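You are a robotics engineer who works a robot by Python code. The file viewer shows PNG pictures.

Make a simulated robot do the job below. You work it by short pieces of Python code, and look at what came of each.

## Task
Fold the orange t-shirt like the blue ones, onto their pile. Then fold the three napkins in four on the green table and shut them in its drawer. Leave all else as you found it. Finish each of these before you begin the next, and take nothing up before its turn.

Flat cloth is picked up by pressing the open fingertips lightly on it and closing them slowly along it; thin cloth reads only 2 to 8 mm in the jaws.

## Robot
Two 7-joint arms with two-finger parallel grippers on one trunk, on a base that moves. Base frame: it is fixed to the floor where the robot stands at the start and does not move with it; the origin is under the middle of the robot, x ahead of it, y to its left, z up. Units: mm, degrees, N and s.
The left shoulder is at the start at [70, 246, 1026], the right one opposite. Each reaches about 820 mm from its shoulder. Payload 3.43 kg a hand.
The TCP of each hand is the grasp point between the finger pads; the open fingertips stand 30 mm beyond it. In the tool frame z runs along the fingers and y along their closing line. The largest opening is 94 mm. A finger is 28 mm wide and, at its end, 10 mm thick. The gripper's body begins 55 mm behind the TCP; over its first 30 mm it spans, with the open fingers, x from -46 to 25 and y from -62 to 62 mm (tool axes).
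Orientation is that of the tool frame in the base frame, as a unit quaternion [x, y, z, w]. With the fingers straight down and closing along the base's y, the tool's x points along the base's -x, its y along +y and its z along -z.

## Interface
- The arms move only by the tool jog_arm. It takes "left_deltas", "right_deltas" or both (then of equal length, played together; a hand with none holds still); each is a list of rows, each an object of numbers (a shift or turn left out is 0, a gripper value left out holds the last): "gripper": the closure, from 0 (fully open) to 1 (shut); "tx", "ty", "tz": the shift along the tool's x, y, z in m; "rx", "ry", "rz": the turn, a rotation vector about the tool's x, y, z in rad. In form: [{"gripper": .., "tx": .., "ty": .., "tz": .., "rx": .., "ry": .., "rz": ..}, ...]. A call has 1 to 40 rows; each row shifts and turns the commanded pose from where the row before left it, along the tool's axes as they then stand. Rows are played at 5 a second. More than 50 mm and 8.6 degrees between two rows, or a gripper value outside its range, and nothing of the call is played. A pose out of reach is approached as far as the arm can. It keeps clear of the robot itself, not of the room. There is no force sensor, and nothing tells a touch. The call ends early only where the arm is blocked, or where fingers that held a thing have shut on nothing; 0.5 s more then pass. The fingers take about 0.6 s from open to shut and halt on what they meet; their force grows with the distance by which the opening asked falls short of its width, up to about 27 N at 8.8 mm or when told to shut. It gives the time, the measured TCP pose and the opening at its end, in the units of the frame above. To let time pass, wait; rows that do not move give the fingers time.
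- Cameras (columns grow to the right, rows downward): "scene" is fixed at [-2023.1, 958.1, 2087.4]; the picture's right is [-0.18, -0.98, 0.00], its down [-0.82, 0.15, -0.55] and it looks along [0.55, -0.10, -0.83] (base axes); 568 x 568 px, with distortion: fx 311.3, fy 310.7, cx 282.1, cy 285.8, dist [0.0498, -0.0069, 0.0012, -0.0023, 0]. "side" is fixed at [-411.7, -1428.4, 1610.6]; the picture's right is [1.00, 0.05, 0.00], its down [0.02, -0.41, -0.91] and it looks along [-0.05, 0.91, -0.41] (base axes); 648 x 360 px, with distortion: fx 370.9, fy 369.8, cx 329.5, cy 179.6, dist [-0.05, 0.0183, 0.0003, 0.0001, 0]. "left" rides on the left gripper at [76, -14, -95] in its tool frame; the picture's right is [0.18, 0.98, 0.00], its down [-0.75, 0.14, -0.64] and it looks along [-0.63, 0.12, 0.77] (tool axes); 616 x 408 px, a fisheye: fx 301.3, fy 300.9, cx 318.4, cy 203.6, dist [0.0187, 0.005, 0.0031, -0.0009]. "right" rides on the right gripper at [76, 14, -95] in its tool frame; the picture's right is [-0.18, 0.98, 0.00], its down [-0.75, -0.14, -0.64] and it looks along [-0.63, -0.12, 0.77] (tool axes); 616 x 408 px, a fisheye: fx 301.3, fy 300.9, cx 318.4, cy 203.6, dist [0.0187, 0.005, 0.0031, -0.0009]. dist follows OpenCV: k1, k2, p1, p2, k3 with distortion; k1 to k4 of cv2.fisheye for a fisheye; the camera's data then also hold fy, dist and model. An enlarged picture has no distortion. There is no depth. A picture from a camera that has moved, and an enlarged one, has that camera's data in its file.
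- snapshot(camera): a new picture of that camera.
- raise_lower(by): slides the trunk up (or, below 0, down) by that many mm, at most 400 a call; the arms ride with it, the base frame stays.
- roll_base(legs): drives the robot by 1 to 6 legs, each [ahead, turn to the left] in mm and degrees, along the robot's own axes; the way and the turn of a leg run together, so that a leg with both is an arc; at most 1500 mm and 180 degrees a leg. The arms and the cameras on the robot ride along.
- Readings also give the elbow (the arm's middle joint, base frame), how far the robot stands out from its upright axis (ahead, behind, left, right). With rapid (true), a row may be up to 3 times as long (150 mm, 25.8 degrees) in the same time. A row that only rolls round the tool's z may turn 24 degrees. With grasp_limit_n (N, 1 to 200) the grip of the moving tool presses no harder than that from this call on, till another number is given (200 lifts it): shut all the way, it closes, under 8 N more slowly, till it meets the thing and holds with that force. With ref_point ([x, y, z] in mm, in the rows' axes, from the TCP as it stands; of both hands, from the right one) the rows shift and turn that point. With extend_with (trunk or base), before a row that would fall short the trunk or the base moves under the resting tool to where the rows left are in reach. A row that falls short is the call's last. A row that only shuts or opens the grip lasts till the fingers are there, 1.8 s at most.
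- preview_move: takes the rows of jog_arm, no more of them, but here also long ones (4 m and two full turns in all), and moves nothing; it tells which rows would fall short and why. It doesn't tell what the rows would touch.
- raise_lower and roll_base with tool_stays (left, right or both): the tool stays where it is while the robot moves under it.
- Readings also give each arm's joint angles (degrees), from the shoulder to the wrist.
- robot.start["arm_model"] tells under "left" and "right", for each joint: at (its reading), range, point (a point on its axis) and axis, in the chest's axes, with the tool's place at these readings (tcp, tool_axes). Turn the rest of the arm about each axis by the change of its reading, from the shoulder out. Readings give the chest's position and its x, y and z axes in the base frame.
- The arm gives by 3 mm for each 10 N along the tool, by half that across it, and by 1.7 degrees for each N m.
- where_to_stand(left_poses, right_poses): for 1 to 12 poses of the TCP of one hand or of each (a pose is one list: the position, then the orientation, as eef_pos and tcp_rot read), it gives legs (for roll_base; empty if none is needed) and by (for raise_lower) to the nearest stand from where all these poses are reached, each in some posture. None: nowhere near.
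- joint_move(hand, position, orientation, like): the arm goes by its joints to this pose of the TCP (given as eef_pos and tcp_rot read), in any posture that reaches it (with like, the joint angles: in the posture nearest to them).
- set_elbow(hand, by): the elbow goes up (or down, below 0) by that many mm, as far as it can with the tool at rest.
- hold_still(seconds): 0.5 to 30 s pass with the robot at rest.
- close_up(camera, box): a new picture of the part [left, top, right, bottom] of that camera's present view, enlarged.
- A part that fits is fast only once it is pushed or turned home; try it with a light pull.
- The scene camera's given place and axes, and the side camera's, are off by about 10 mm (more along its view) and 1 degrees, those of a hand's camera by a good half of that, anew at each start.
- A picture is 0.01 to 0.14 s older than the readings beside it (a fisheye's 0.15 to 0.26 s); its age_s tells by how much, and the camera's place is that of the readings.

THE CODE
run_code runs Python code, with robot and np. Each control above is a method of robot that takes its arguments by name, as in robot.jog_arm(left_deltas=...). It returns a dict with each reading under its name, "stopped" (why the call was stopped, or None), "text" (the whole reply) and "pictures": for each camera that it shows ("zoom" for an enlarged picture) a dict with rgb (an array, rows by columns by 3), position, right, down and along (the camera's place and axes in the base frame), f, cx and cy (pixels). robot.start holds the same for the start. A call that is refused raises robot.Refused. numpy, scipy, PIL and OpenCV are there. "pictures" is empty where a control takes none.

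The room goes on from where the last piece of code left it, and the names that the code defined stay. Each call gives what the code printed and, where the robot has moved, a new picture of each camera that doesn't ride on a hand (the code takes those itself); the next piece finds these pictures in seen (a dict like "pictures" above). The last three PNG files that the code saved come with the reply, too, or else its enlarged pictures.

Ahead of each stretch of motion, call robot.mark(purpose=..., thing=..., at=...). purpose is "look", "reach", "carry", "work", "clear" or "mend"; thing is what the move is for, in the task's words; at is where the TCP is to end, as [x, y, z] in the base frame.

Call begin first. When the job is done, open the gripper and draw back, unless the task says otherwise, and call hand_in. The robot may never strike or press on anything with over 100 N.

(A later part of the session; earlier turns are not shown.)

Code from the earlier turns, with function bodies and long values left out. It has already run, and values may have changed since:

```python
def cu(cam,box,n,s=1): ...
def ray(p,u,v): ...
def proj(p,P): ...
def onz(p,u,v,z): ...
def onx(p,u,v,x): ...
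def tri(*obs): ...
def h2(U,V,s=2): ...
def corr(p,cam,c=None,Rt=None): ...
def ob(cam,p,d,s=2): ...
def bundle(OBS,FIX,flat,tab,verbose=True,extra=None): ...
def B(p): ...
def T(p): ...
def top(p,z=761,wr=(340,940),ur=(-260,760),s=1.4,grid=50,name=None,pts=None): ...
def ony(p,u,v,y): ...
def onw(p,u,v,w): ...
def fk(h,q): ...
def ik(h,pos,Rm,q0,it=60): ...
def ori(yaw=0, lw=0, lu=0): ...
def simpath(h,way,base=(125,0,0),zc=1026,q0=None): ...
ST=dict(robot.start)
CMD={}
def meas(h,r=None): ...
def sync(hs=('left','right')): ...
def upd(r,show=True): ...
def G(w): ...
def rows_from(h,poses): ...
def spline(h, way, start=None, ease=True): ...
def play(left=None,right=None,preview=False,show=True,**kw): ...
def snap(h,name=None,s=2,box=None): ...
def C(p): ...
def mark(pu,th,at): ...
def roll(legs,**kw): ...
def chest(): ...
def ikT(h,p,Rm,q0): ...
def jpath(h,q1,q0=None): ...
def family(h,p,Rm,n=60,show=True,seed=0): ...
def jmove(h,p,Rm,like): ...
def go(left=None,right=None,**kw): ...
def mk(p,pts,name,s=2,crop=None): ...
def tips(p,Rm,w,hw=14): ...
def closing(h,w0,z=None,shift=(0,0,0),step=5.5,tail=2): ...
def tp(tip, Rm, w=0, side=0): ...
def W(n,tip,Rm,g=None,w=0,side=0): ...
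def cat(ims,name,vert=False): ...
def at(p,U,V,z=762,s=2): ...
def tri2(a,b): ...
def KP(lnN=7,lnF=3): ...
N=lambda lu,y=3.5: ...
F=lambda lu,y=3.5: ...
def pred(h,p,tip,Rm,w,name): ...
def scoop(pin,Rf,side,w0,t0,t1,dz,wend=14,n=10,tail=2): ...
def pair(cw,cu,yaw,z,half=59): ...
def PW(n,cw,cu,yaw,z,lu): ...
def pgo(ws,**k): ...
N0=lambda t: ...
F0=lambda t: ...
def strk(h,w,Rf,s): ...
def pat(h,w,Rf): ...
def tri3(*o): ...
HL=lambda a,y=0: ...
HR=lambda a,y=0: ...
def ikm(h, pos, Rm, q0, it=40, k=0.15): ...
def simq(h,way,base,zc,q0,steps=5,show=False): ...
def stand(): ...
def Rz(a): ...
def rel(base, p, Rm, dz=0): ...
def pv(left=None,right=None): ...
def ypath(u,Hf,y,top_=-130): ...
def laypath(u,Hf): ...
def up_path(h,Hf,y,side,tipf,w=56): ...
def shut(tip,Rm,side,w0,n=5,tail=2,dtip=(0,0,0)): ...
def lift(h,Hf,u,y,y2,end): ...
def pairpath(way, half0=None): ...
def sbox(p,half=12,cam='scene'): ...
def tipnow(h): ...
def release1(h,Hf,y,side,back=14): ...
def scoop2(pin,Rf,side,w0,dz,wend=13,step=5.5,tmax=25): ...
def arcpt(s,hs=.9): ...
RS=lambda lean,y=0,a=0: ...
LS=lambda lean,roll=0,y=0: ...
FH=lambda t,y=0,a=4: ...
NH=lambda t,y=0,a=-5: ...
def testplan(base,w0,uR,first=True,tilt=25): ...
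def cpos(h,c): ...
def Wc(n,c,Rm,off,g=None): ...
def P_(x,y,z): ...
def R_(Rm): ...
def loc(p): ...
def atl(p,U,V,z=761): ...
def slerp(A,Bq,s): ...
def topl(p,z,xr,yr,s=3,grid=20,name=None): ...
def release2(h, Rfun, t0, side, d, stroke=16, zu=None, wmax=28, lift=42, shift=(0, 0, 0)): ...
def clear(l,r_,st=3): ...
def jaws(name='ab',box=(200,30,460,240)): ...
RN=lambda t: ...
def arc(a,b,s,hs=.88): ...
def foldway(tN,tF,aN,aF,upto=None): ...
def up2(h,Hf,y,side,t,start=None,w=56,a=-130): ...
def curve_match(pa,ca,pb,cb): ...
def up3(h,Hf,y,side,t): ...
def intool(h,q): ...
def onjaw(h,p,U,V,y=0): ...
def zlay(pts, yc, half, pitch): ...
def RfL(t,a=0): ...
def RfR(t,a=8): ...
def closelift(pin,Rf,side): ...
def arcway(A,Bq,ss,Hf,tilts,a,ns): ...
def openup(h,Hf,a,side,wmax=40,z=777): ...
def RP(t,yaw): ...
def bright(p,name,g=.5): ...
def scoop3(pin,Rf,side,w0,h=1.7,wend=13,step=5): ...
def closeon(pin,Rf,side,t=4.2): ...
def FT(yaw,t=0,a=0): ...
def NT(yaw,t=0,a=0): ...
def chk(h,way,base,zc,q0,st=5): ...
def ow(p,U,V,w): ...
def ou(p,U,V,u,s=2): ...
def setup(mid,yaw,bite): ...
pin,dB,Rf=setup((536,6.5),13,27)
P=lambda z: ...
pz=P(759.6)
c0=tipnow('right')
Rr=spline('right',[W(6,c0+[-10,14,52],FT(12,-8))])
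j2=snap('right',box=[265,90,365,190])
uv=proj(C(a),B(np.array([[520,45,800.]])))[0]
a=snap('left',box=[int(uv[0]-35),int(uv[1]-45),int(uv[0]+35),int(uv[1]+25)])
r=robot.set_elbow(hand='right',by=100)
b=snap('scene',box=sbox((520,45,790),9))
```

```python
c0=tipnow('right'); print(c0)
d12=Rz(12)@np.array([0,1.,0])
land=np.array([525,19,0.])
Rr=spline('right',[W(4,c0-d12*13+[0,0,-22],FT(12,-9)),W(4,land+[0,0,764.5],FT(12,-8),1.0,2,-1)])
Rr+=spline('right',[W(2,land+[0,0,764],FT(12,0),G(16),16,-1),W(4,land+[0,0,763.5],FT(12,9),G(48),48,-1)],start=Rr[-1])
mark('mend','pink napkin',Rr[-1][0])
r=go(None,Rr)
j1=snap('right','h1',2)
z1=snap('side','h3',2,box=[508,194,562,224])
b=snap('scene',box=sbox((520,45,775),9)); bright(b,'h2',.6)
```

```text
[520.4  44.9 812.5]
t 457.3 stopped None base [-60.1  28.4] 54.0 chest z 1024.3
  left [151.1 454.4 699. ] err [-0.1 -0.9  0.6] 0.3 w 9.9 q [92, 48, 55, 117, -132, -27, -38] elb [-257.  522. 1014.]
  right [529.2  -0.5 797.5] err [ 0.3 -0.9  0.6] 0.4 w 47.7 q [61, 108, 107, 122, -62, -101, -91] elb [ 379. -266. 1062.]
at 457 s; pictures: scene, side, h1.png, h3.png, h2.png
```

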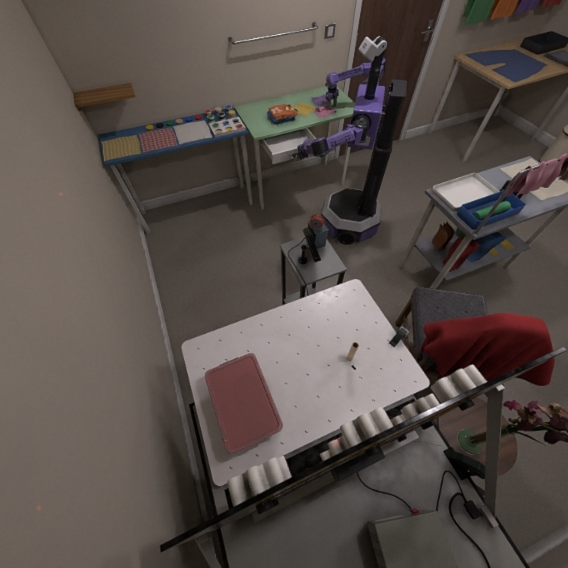

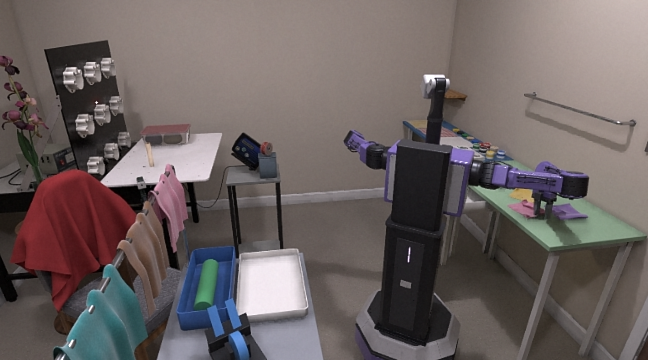

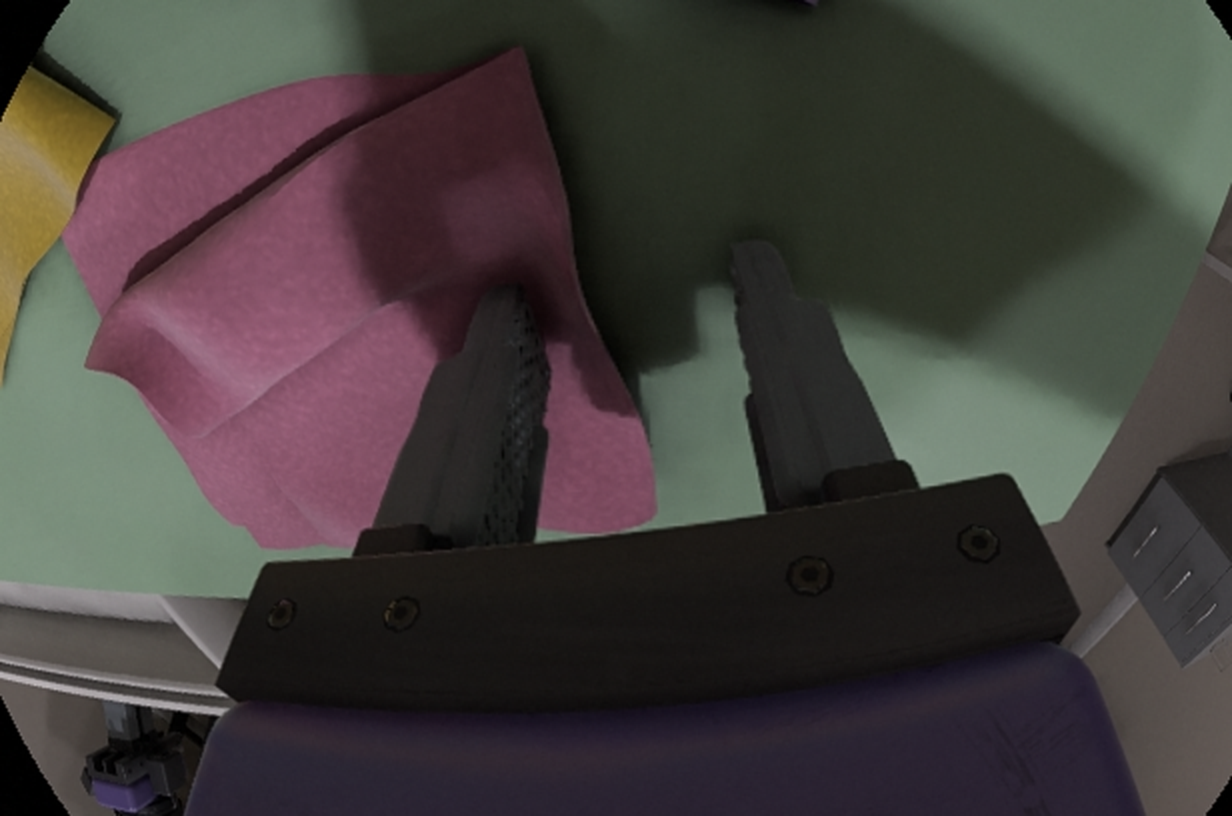

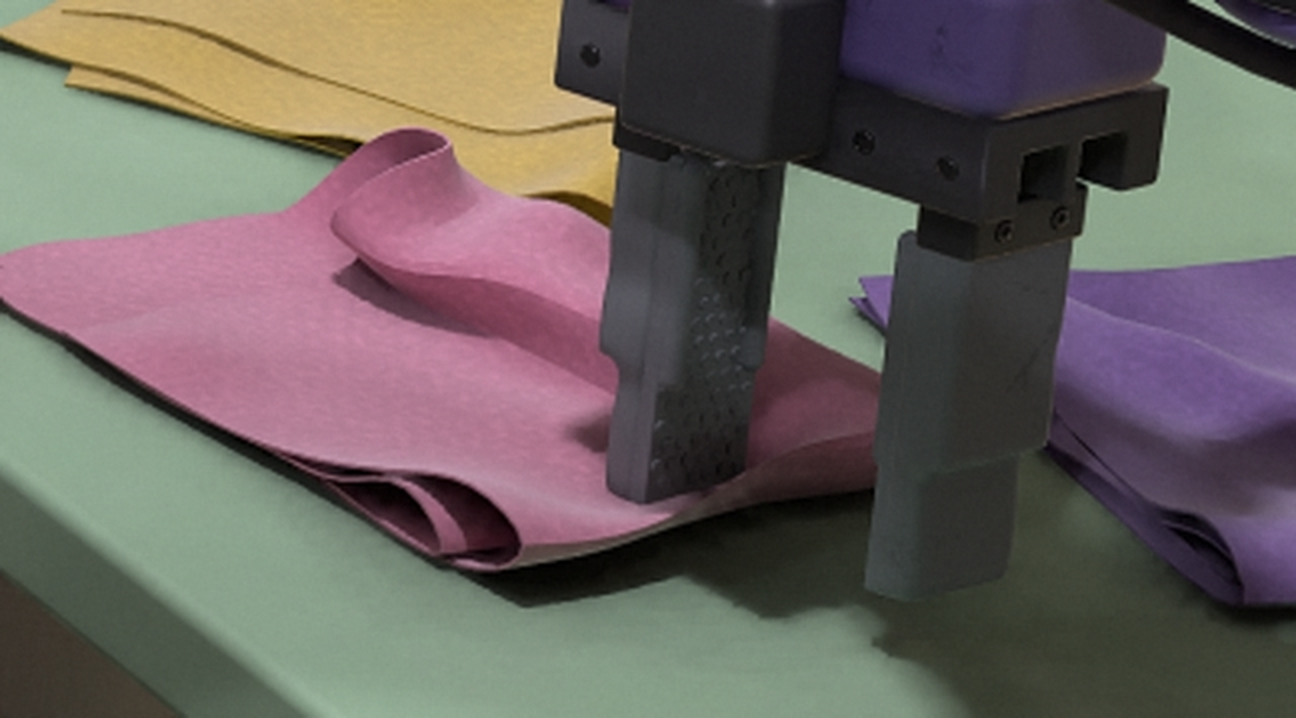

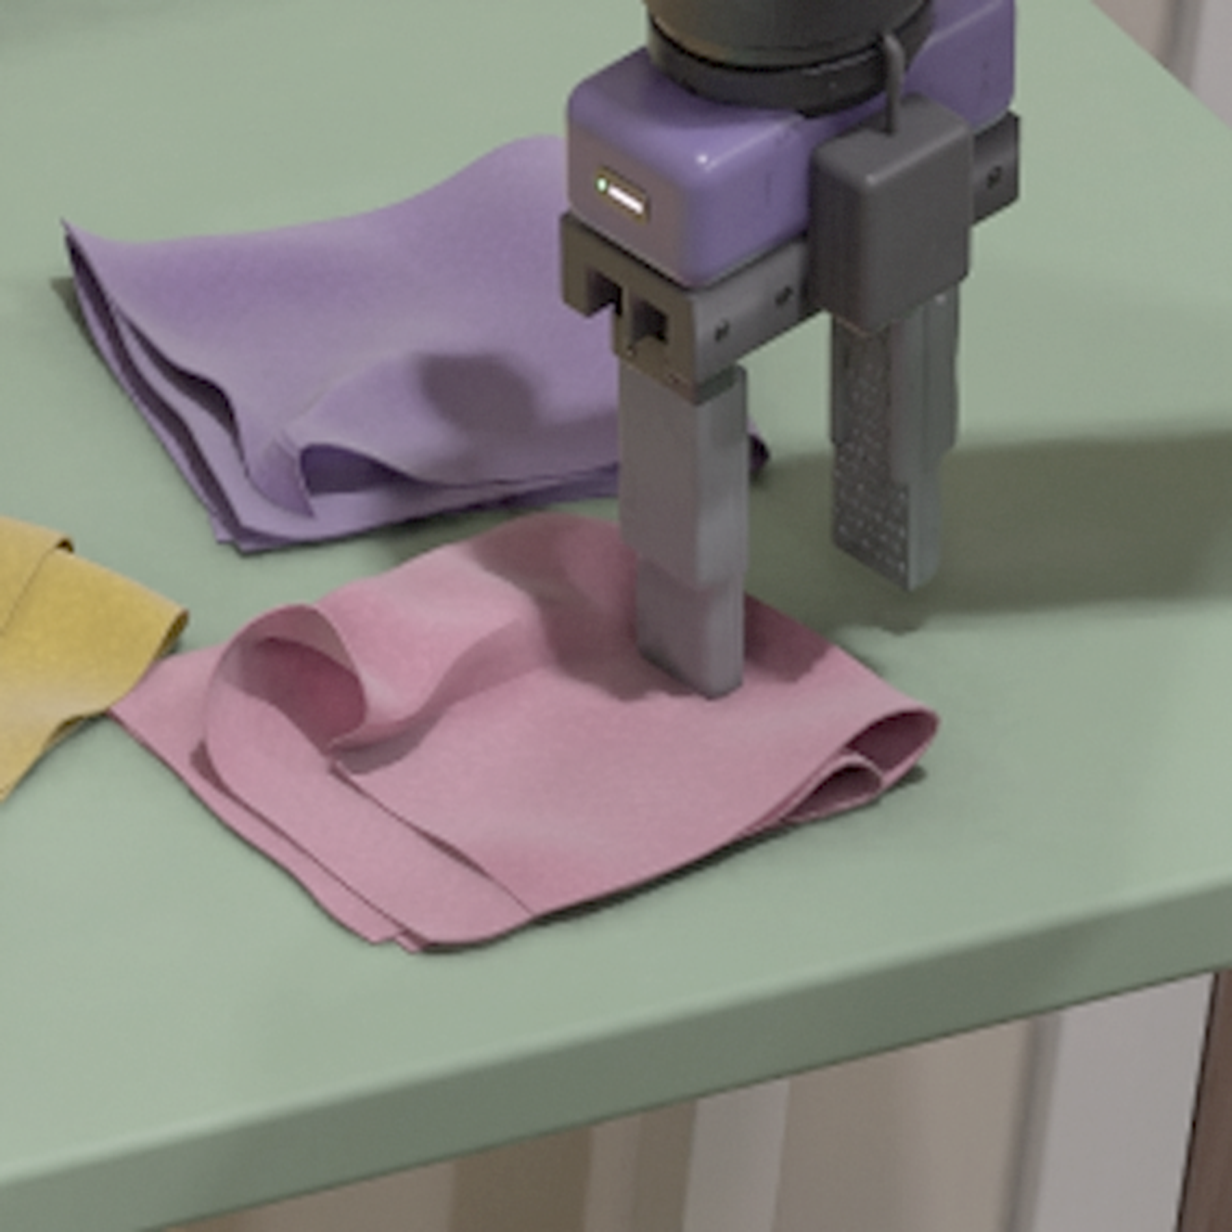

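```python
print([at(j1,U,V,z).round(1) for U,V,z in((578,280,768),(655,510,770),(522,48,768),(335,540,765),(275,480,765),(262,545,763),(65,238,761),(200,437,767))])
s0=np.array([492,68,0.])
c0=tipnow('right')
Rs=FT(12,10)
Rr=spline('right',[W(3,land+[-4,6,786],Rs,G(30),30,-1),W(3,s0+[0,0,779],Rs,G(14),14,-1),W(2,s0+[0,0,764.3],Rs,G(14),14,-1),W(5,s0+d12*20+[0,0,764.3],Rs,G(14),14,-1)])
mark('mend','pink napkin',Rr[-1][0])
r=go(None,Rr)
j1=snap('right','h1',2)
z1=snap('side','h3',2,box=[505,194,559,224])
b=snap('scene',box=sbox((520,45,775),9)); bright(b,'h2',.6)
```

```text
[array([539.7,   8.4, 768. ]), array([459.8, -12.7, 770. ]), array([592.8,  18.4, 768. ]), array([450.7,  95.2, 765. ]), array([480.3, 106. , 765. ]), array([447. , 126.3, 763. ]), array([566.8, 145.9, 761. ]), array([501.2, 123.5, 767. ])]
t 460.2 stopped None base [-60.1  28.4] 54.0 chest z 1024.3
  left [151.1 454.4 699. ] err [-0.1 -0.9  0.6] 0.3 w 9.9 q [92, 48, 55, 117, -132, -27, -38] elb [-257.  522. 1014.]
  right [488.4  84.9 795.7] err [ 0.2 -1.   0.6] 0.1 w 13.8 q [61, 92, 112, 123, -59, -113, -69] elb [ 426. -212. 1025.]
at 460 s; pictures: scene, side, h1.png, h3.png, h2.png
```

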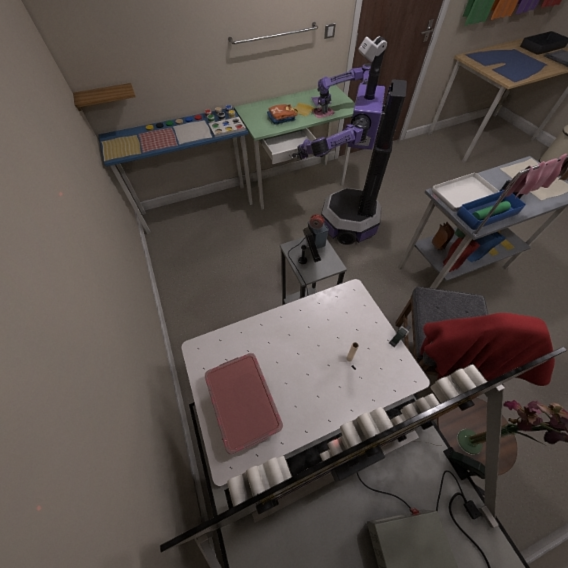

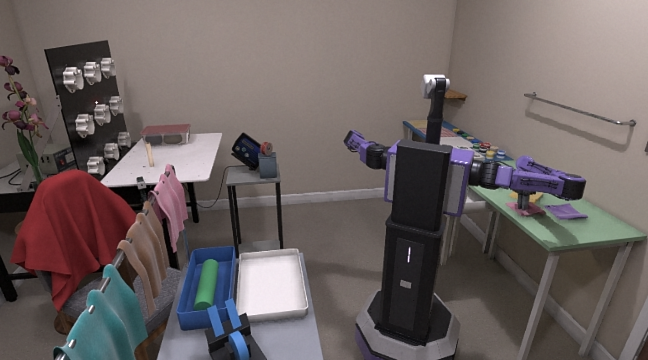

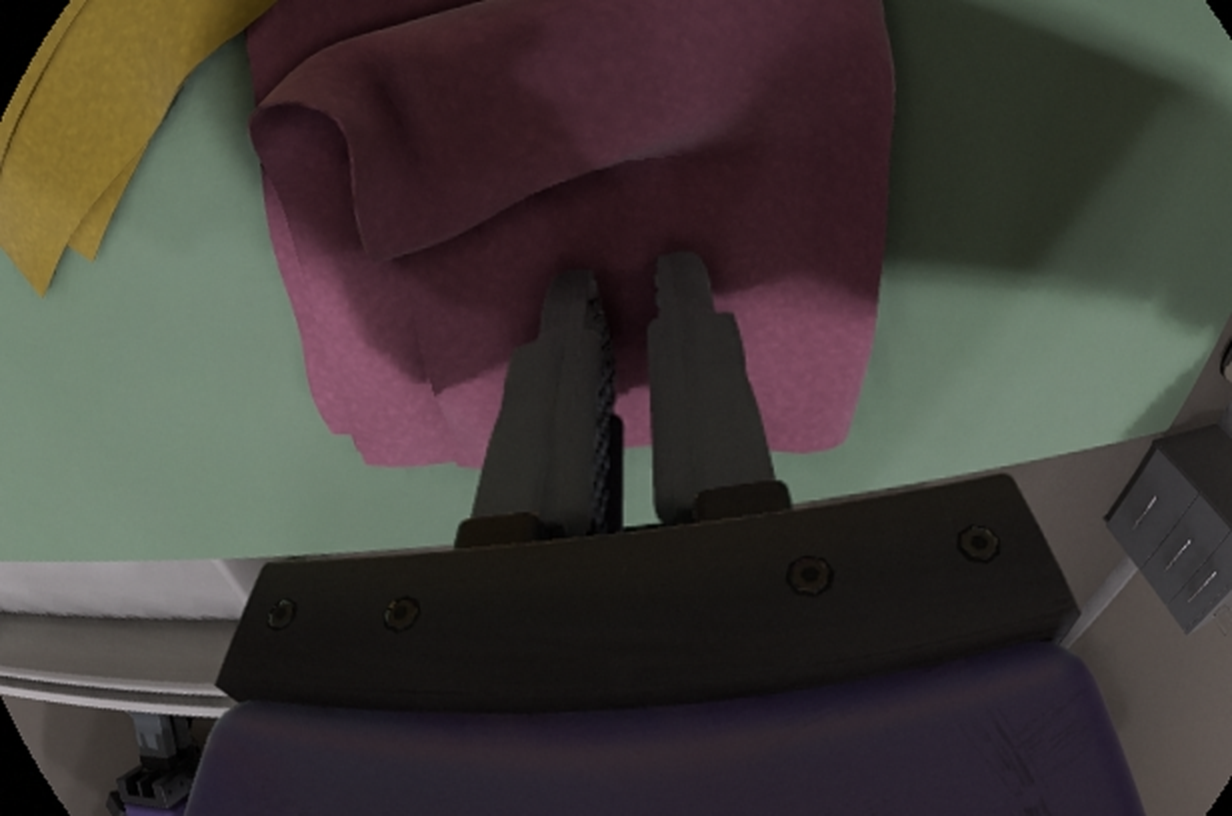

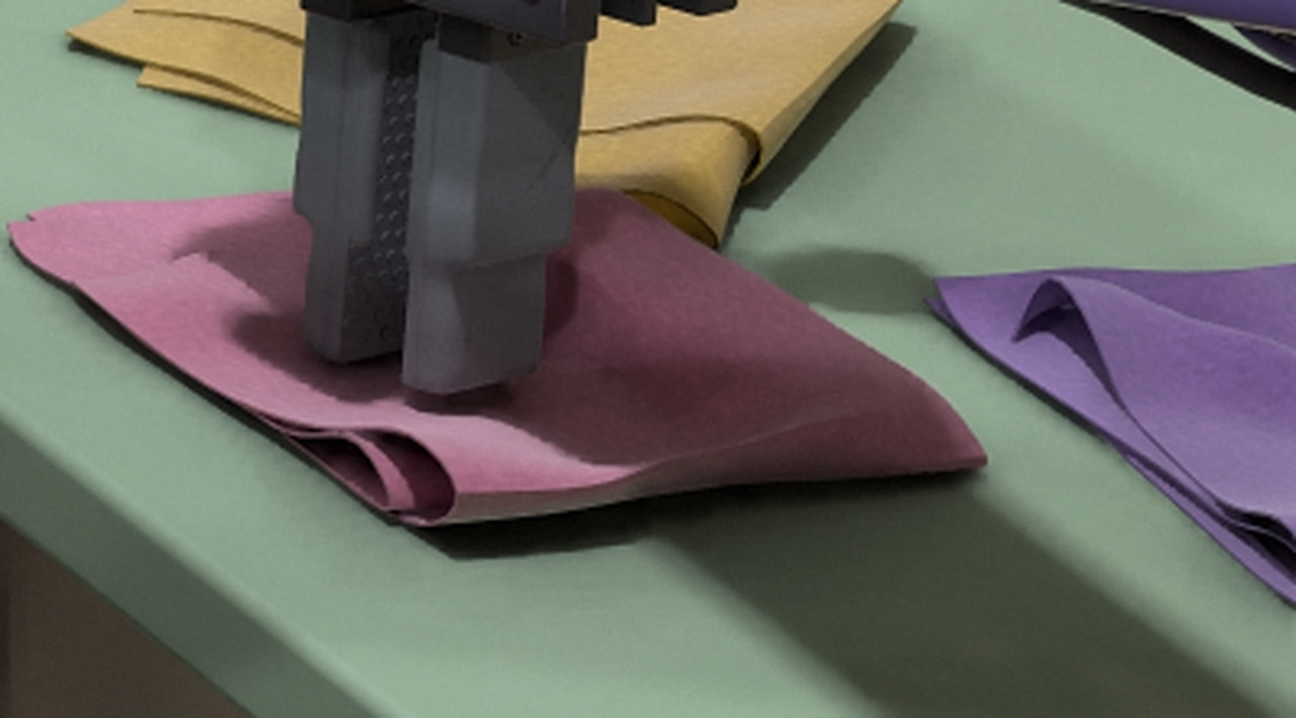

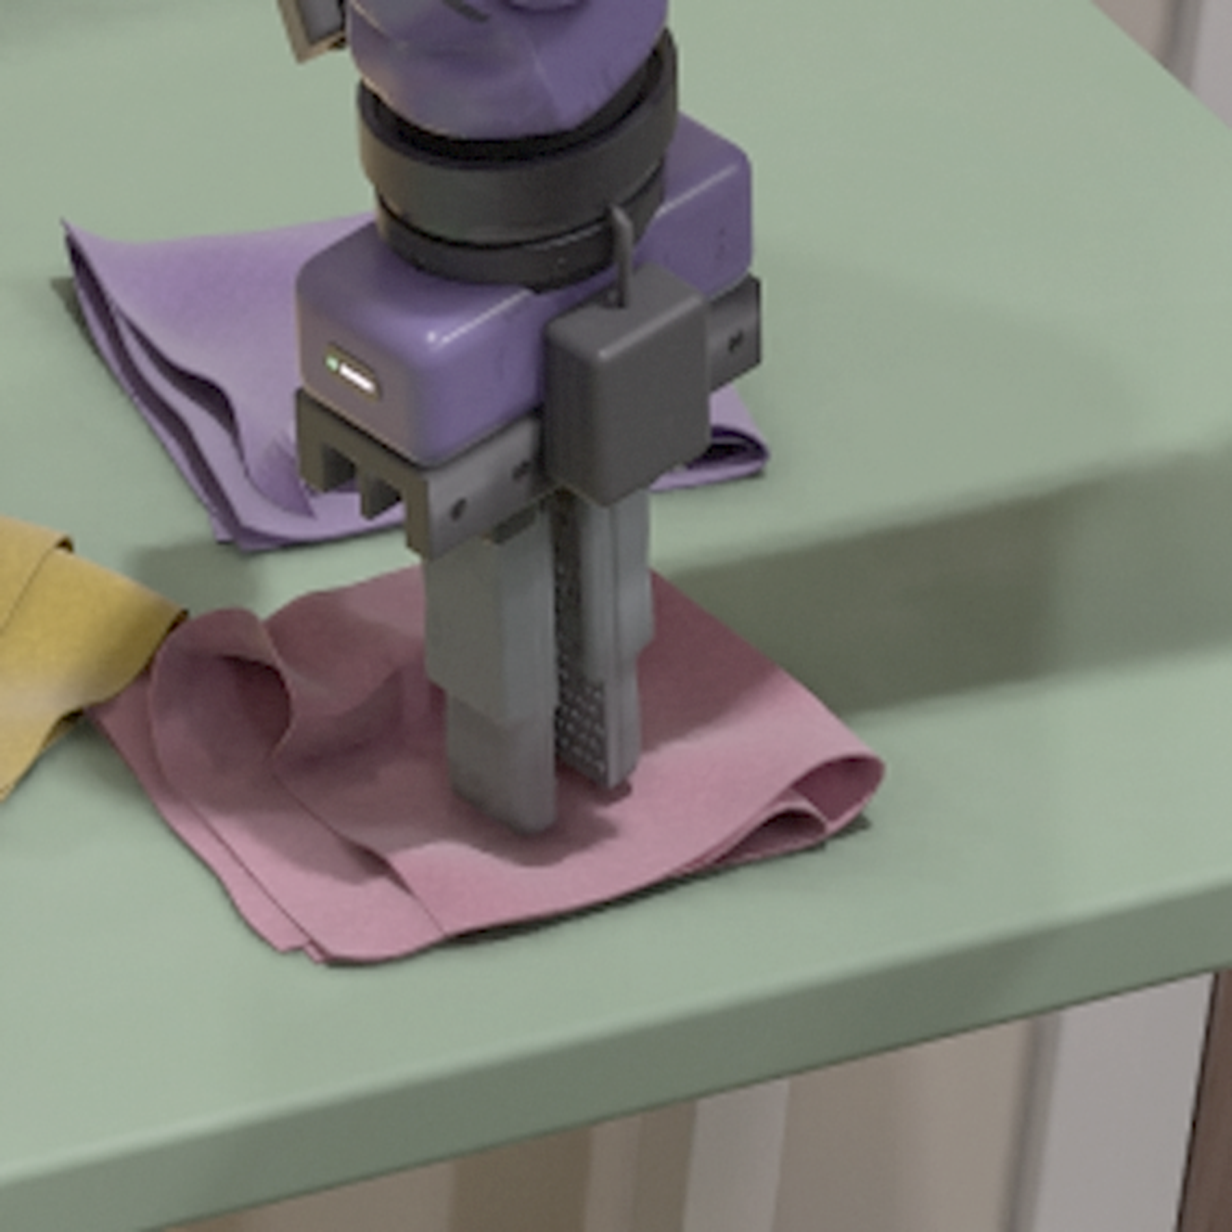

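```python
sc=b; k=1232/568
top(C(j1),z=765,wr=(420,600),ur=(-40,200),s=4.5,grid=20,name='t1')
def t3(hU,hV,sU,sV):
    q,e=tri((C(j1),*h2(hU,hV,2)),(C(sc),*h2(sU,sV,k))); return T(q).round(1),e
print('pleat tip',t3(372,255,275,755)); print('fold top',t3(290,103,225,655)); print('O corner',t3(460,466,445,938)); print('I corner',t3(365,463,335,962)); print('bottom corner',t3(333,433,280,950))
```

```text
pleat tip (array([512.5, 137.7, 772.4]), [0.1, 0.1])
fold top (array([545.7, 140.6, 782. ]), [5.2, 5.2])
O corner (array([440.8, 129.8, 763.1]), [0.1, 0.1])
I corner (array([443.9, 157.3, 762.2]), [1.3, 1.3])
bottom corner (array([455.6, 164.6, 761. ]), [0.7, 0.7])
at 460 s; pictures: t1.png
```

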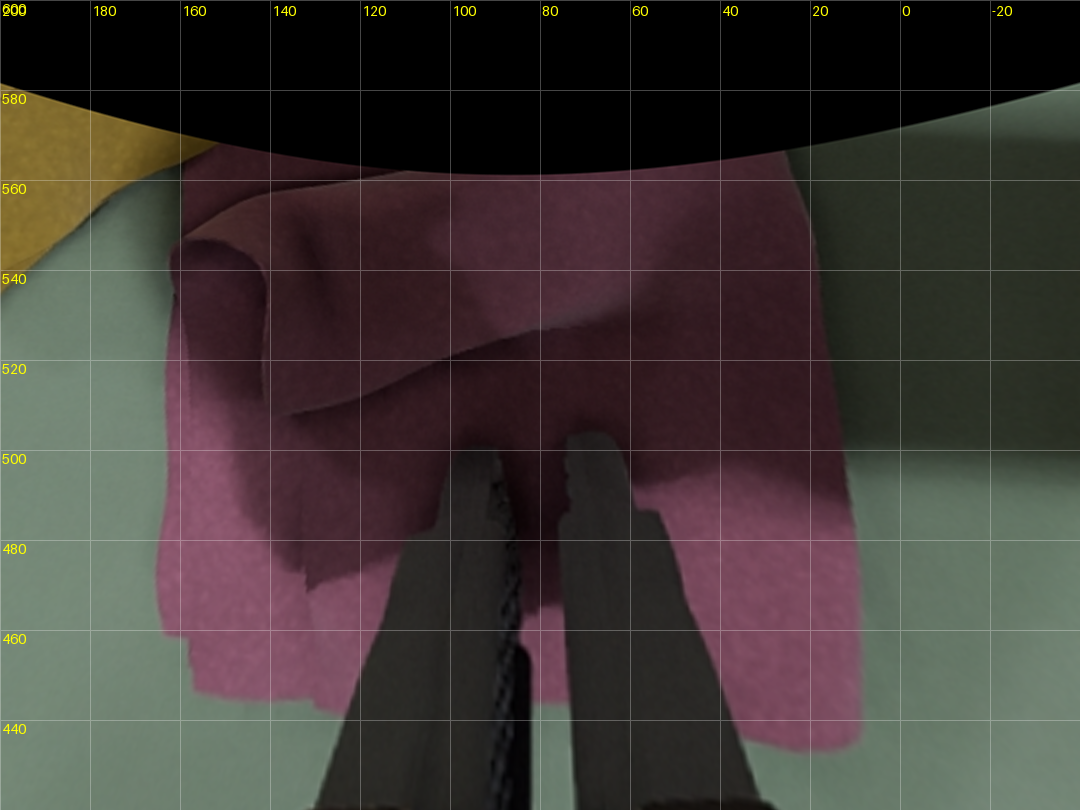

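```python
Rp=FT(10,0); c0=tipnow('right')
Rr=spline('right',[W(2,c0+[-2,8,15],FT(11,6),G(14)),W(3,(488,126,775),Rp,G(14)),W(6,(545,134,774),Rp,G(14))])
mark('mend','pink napkin',Rr[-1][0])
r=go(None,Rr)
j1=snap('right','h1',2)
z1=snap('side','h3',2,box=[505,194,559,224])
b=snap('scene',box=sbox((520,85,775),9)); bright(b,'h2',.6)
```

```text
t 462.7 stopped None base [-60.1  28.4] 54.0 chest z 1024.3
  left [151.  454.5 699. ] err [-0.1 -0.8  0.6] 0.4 w 9.9 q [92, 48, 55, 117, -132, -27, -38] elb [-257.  522. 1014.]
  right [544.6 133.5 804.4] err [-0.4 -0.5  0.4] 0.2 w 13.8 q [65, 85, 111, 109, -60, -106, -80] elb [ 440. -185. 1012.]
at 463 s; pictures: scene, side, h1.png, h3.png, h2.png
```

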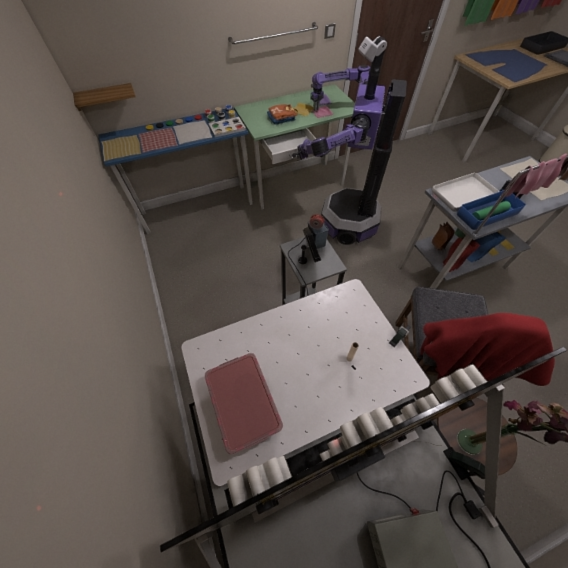

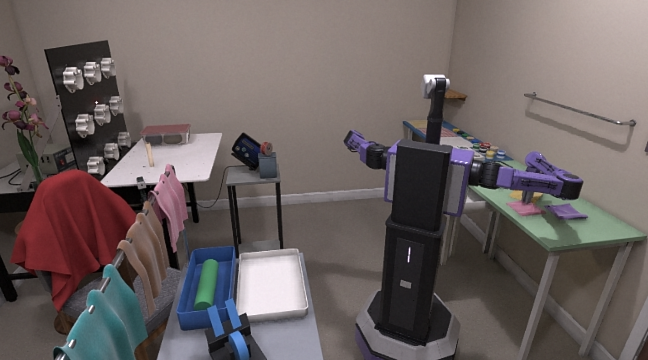

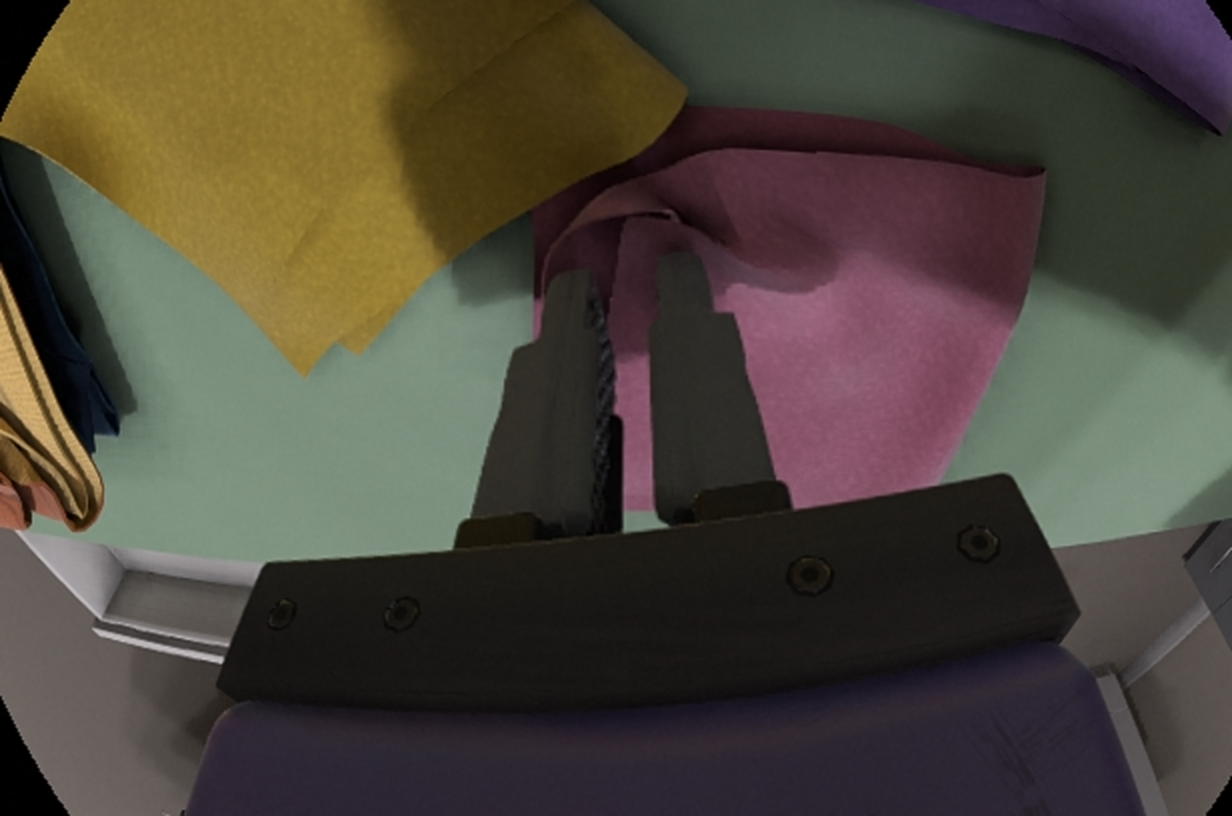

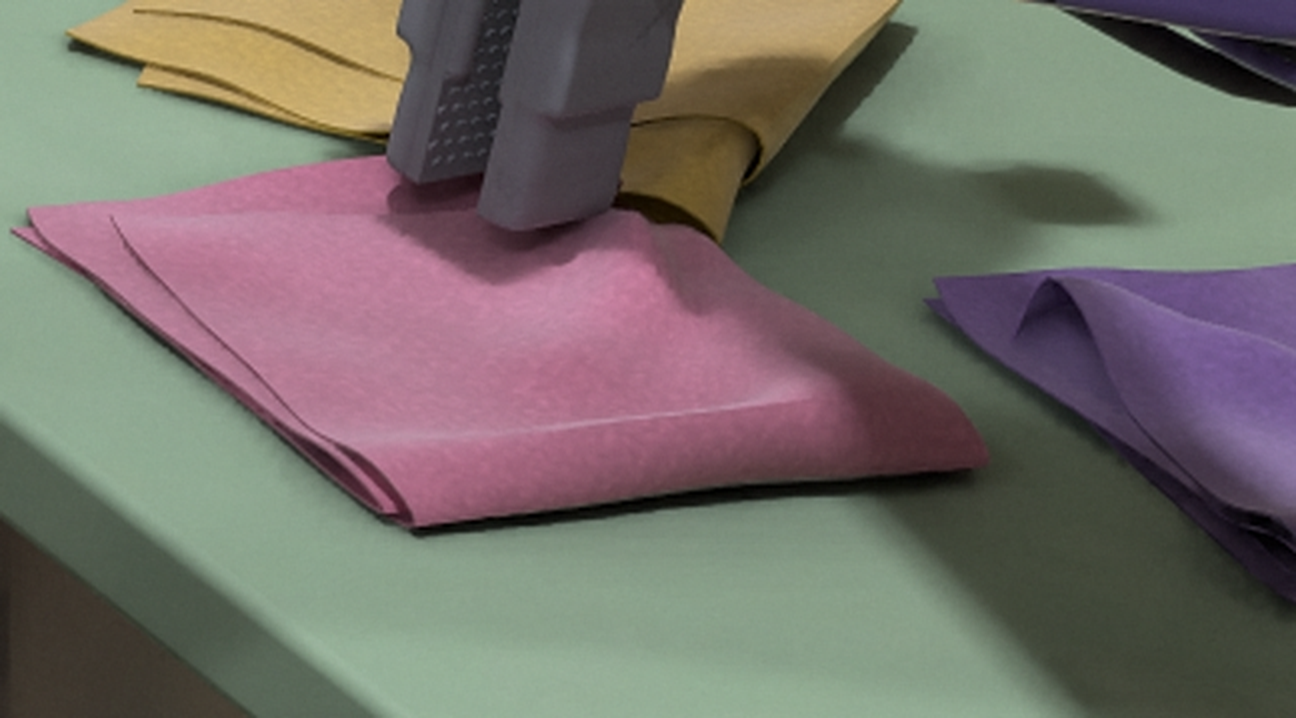

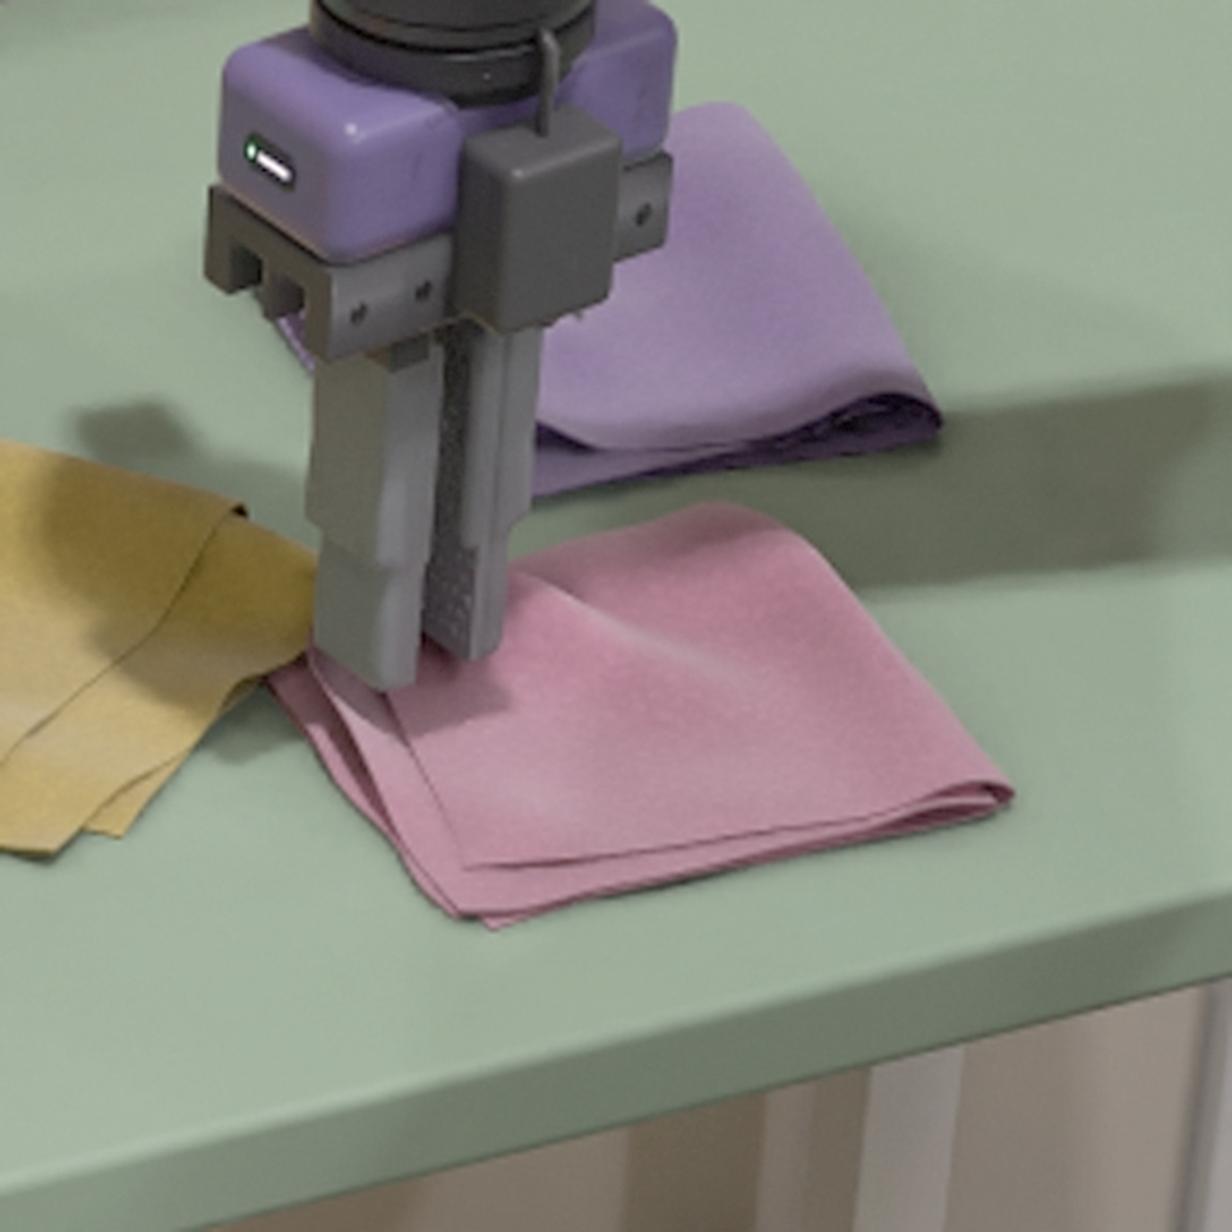

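```python
pts=[at(j1,U,V,767).round(1) for U,V in((1045,172),(1025,310),(985,395),(940,480))]; print(pts)
sc=b; print(at(sc,1012,795,765,k).round(1), at(sc,495,928,761,k).round(1))
```

```text
[array([585.3,  27.8, 767. ]), array([543.4,  19.4, 767. ]), array([511.3,  21.9, 767. ]), array([472.,  25., 767.])]
[443.   28.2 765. ] [446.9 157.8 761. ]
at 463 s; pictures: none, as the robot has not moved
```

```python
pin,dB,Rf=setup((518,22),0,34)
w0=44; P=lambda z:pin+[0,0,z]
th=lambda h,w:np.degrees(np.arcsin(h/(w+5)))
c0=tipnow('right')
t7=th(7,w0)
Rr=spline('right',[W(2,c0+[-4,-4,22],FT(9,-1),G(18)),W(5,P(792),Rf(t7),G(w0),w0,-1),W(4,P(764.8),Rf(t7),G(w0),w0,-1)])
mark('reach','pink napkin',Rr[-1][0])
r=go(None,Rr)
def tips(h='right'):
    p,Rm=meas(h); w=ST[h+'_gripper_width']
    return (p+Rm@[0,-w/2,30]).round(1),(p+Rm@[0,w/2+5,30]).round(1)
print('pin, scoop',tips())
j1=snap('right','h1',2,box=[150,20,470,300])
z1=snap('side','h3',2,box=[505,194,559,224])
b=snap('scene',box=sbox((520,65,775),9)); bright(b,'h2',.6)
```

```text
t 465.2 stopped None base [-60.1  28.4] 54.0 chest z 1025.2
  left [151.2 454.5 699. ] err [ 0.  -0.8  0.6] 0.4 w 9.9 q [91, 48, 55, 117, -133, -27, -38] elb [-255.  521. 1014.]
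  right [517.5  28.7 794.3] err [-0.5 -1.2  3. ] 0.3 w 43.5 q [62, 113, 104, 124, -62, -79, -93] elb [ 360. -281. 1072.]
pin, scoop (array([517.6,  54.4, 767.6]), array([517.7,   6.4, 760.8]))
at 465 s; pictures: scene, side, h1.png, h3.png, h2.png
```

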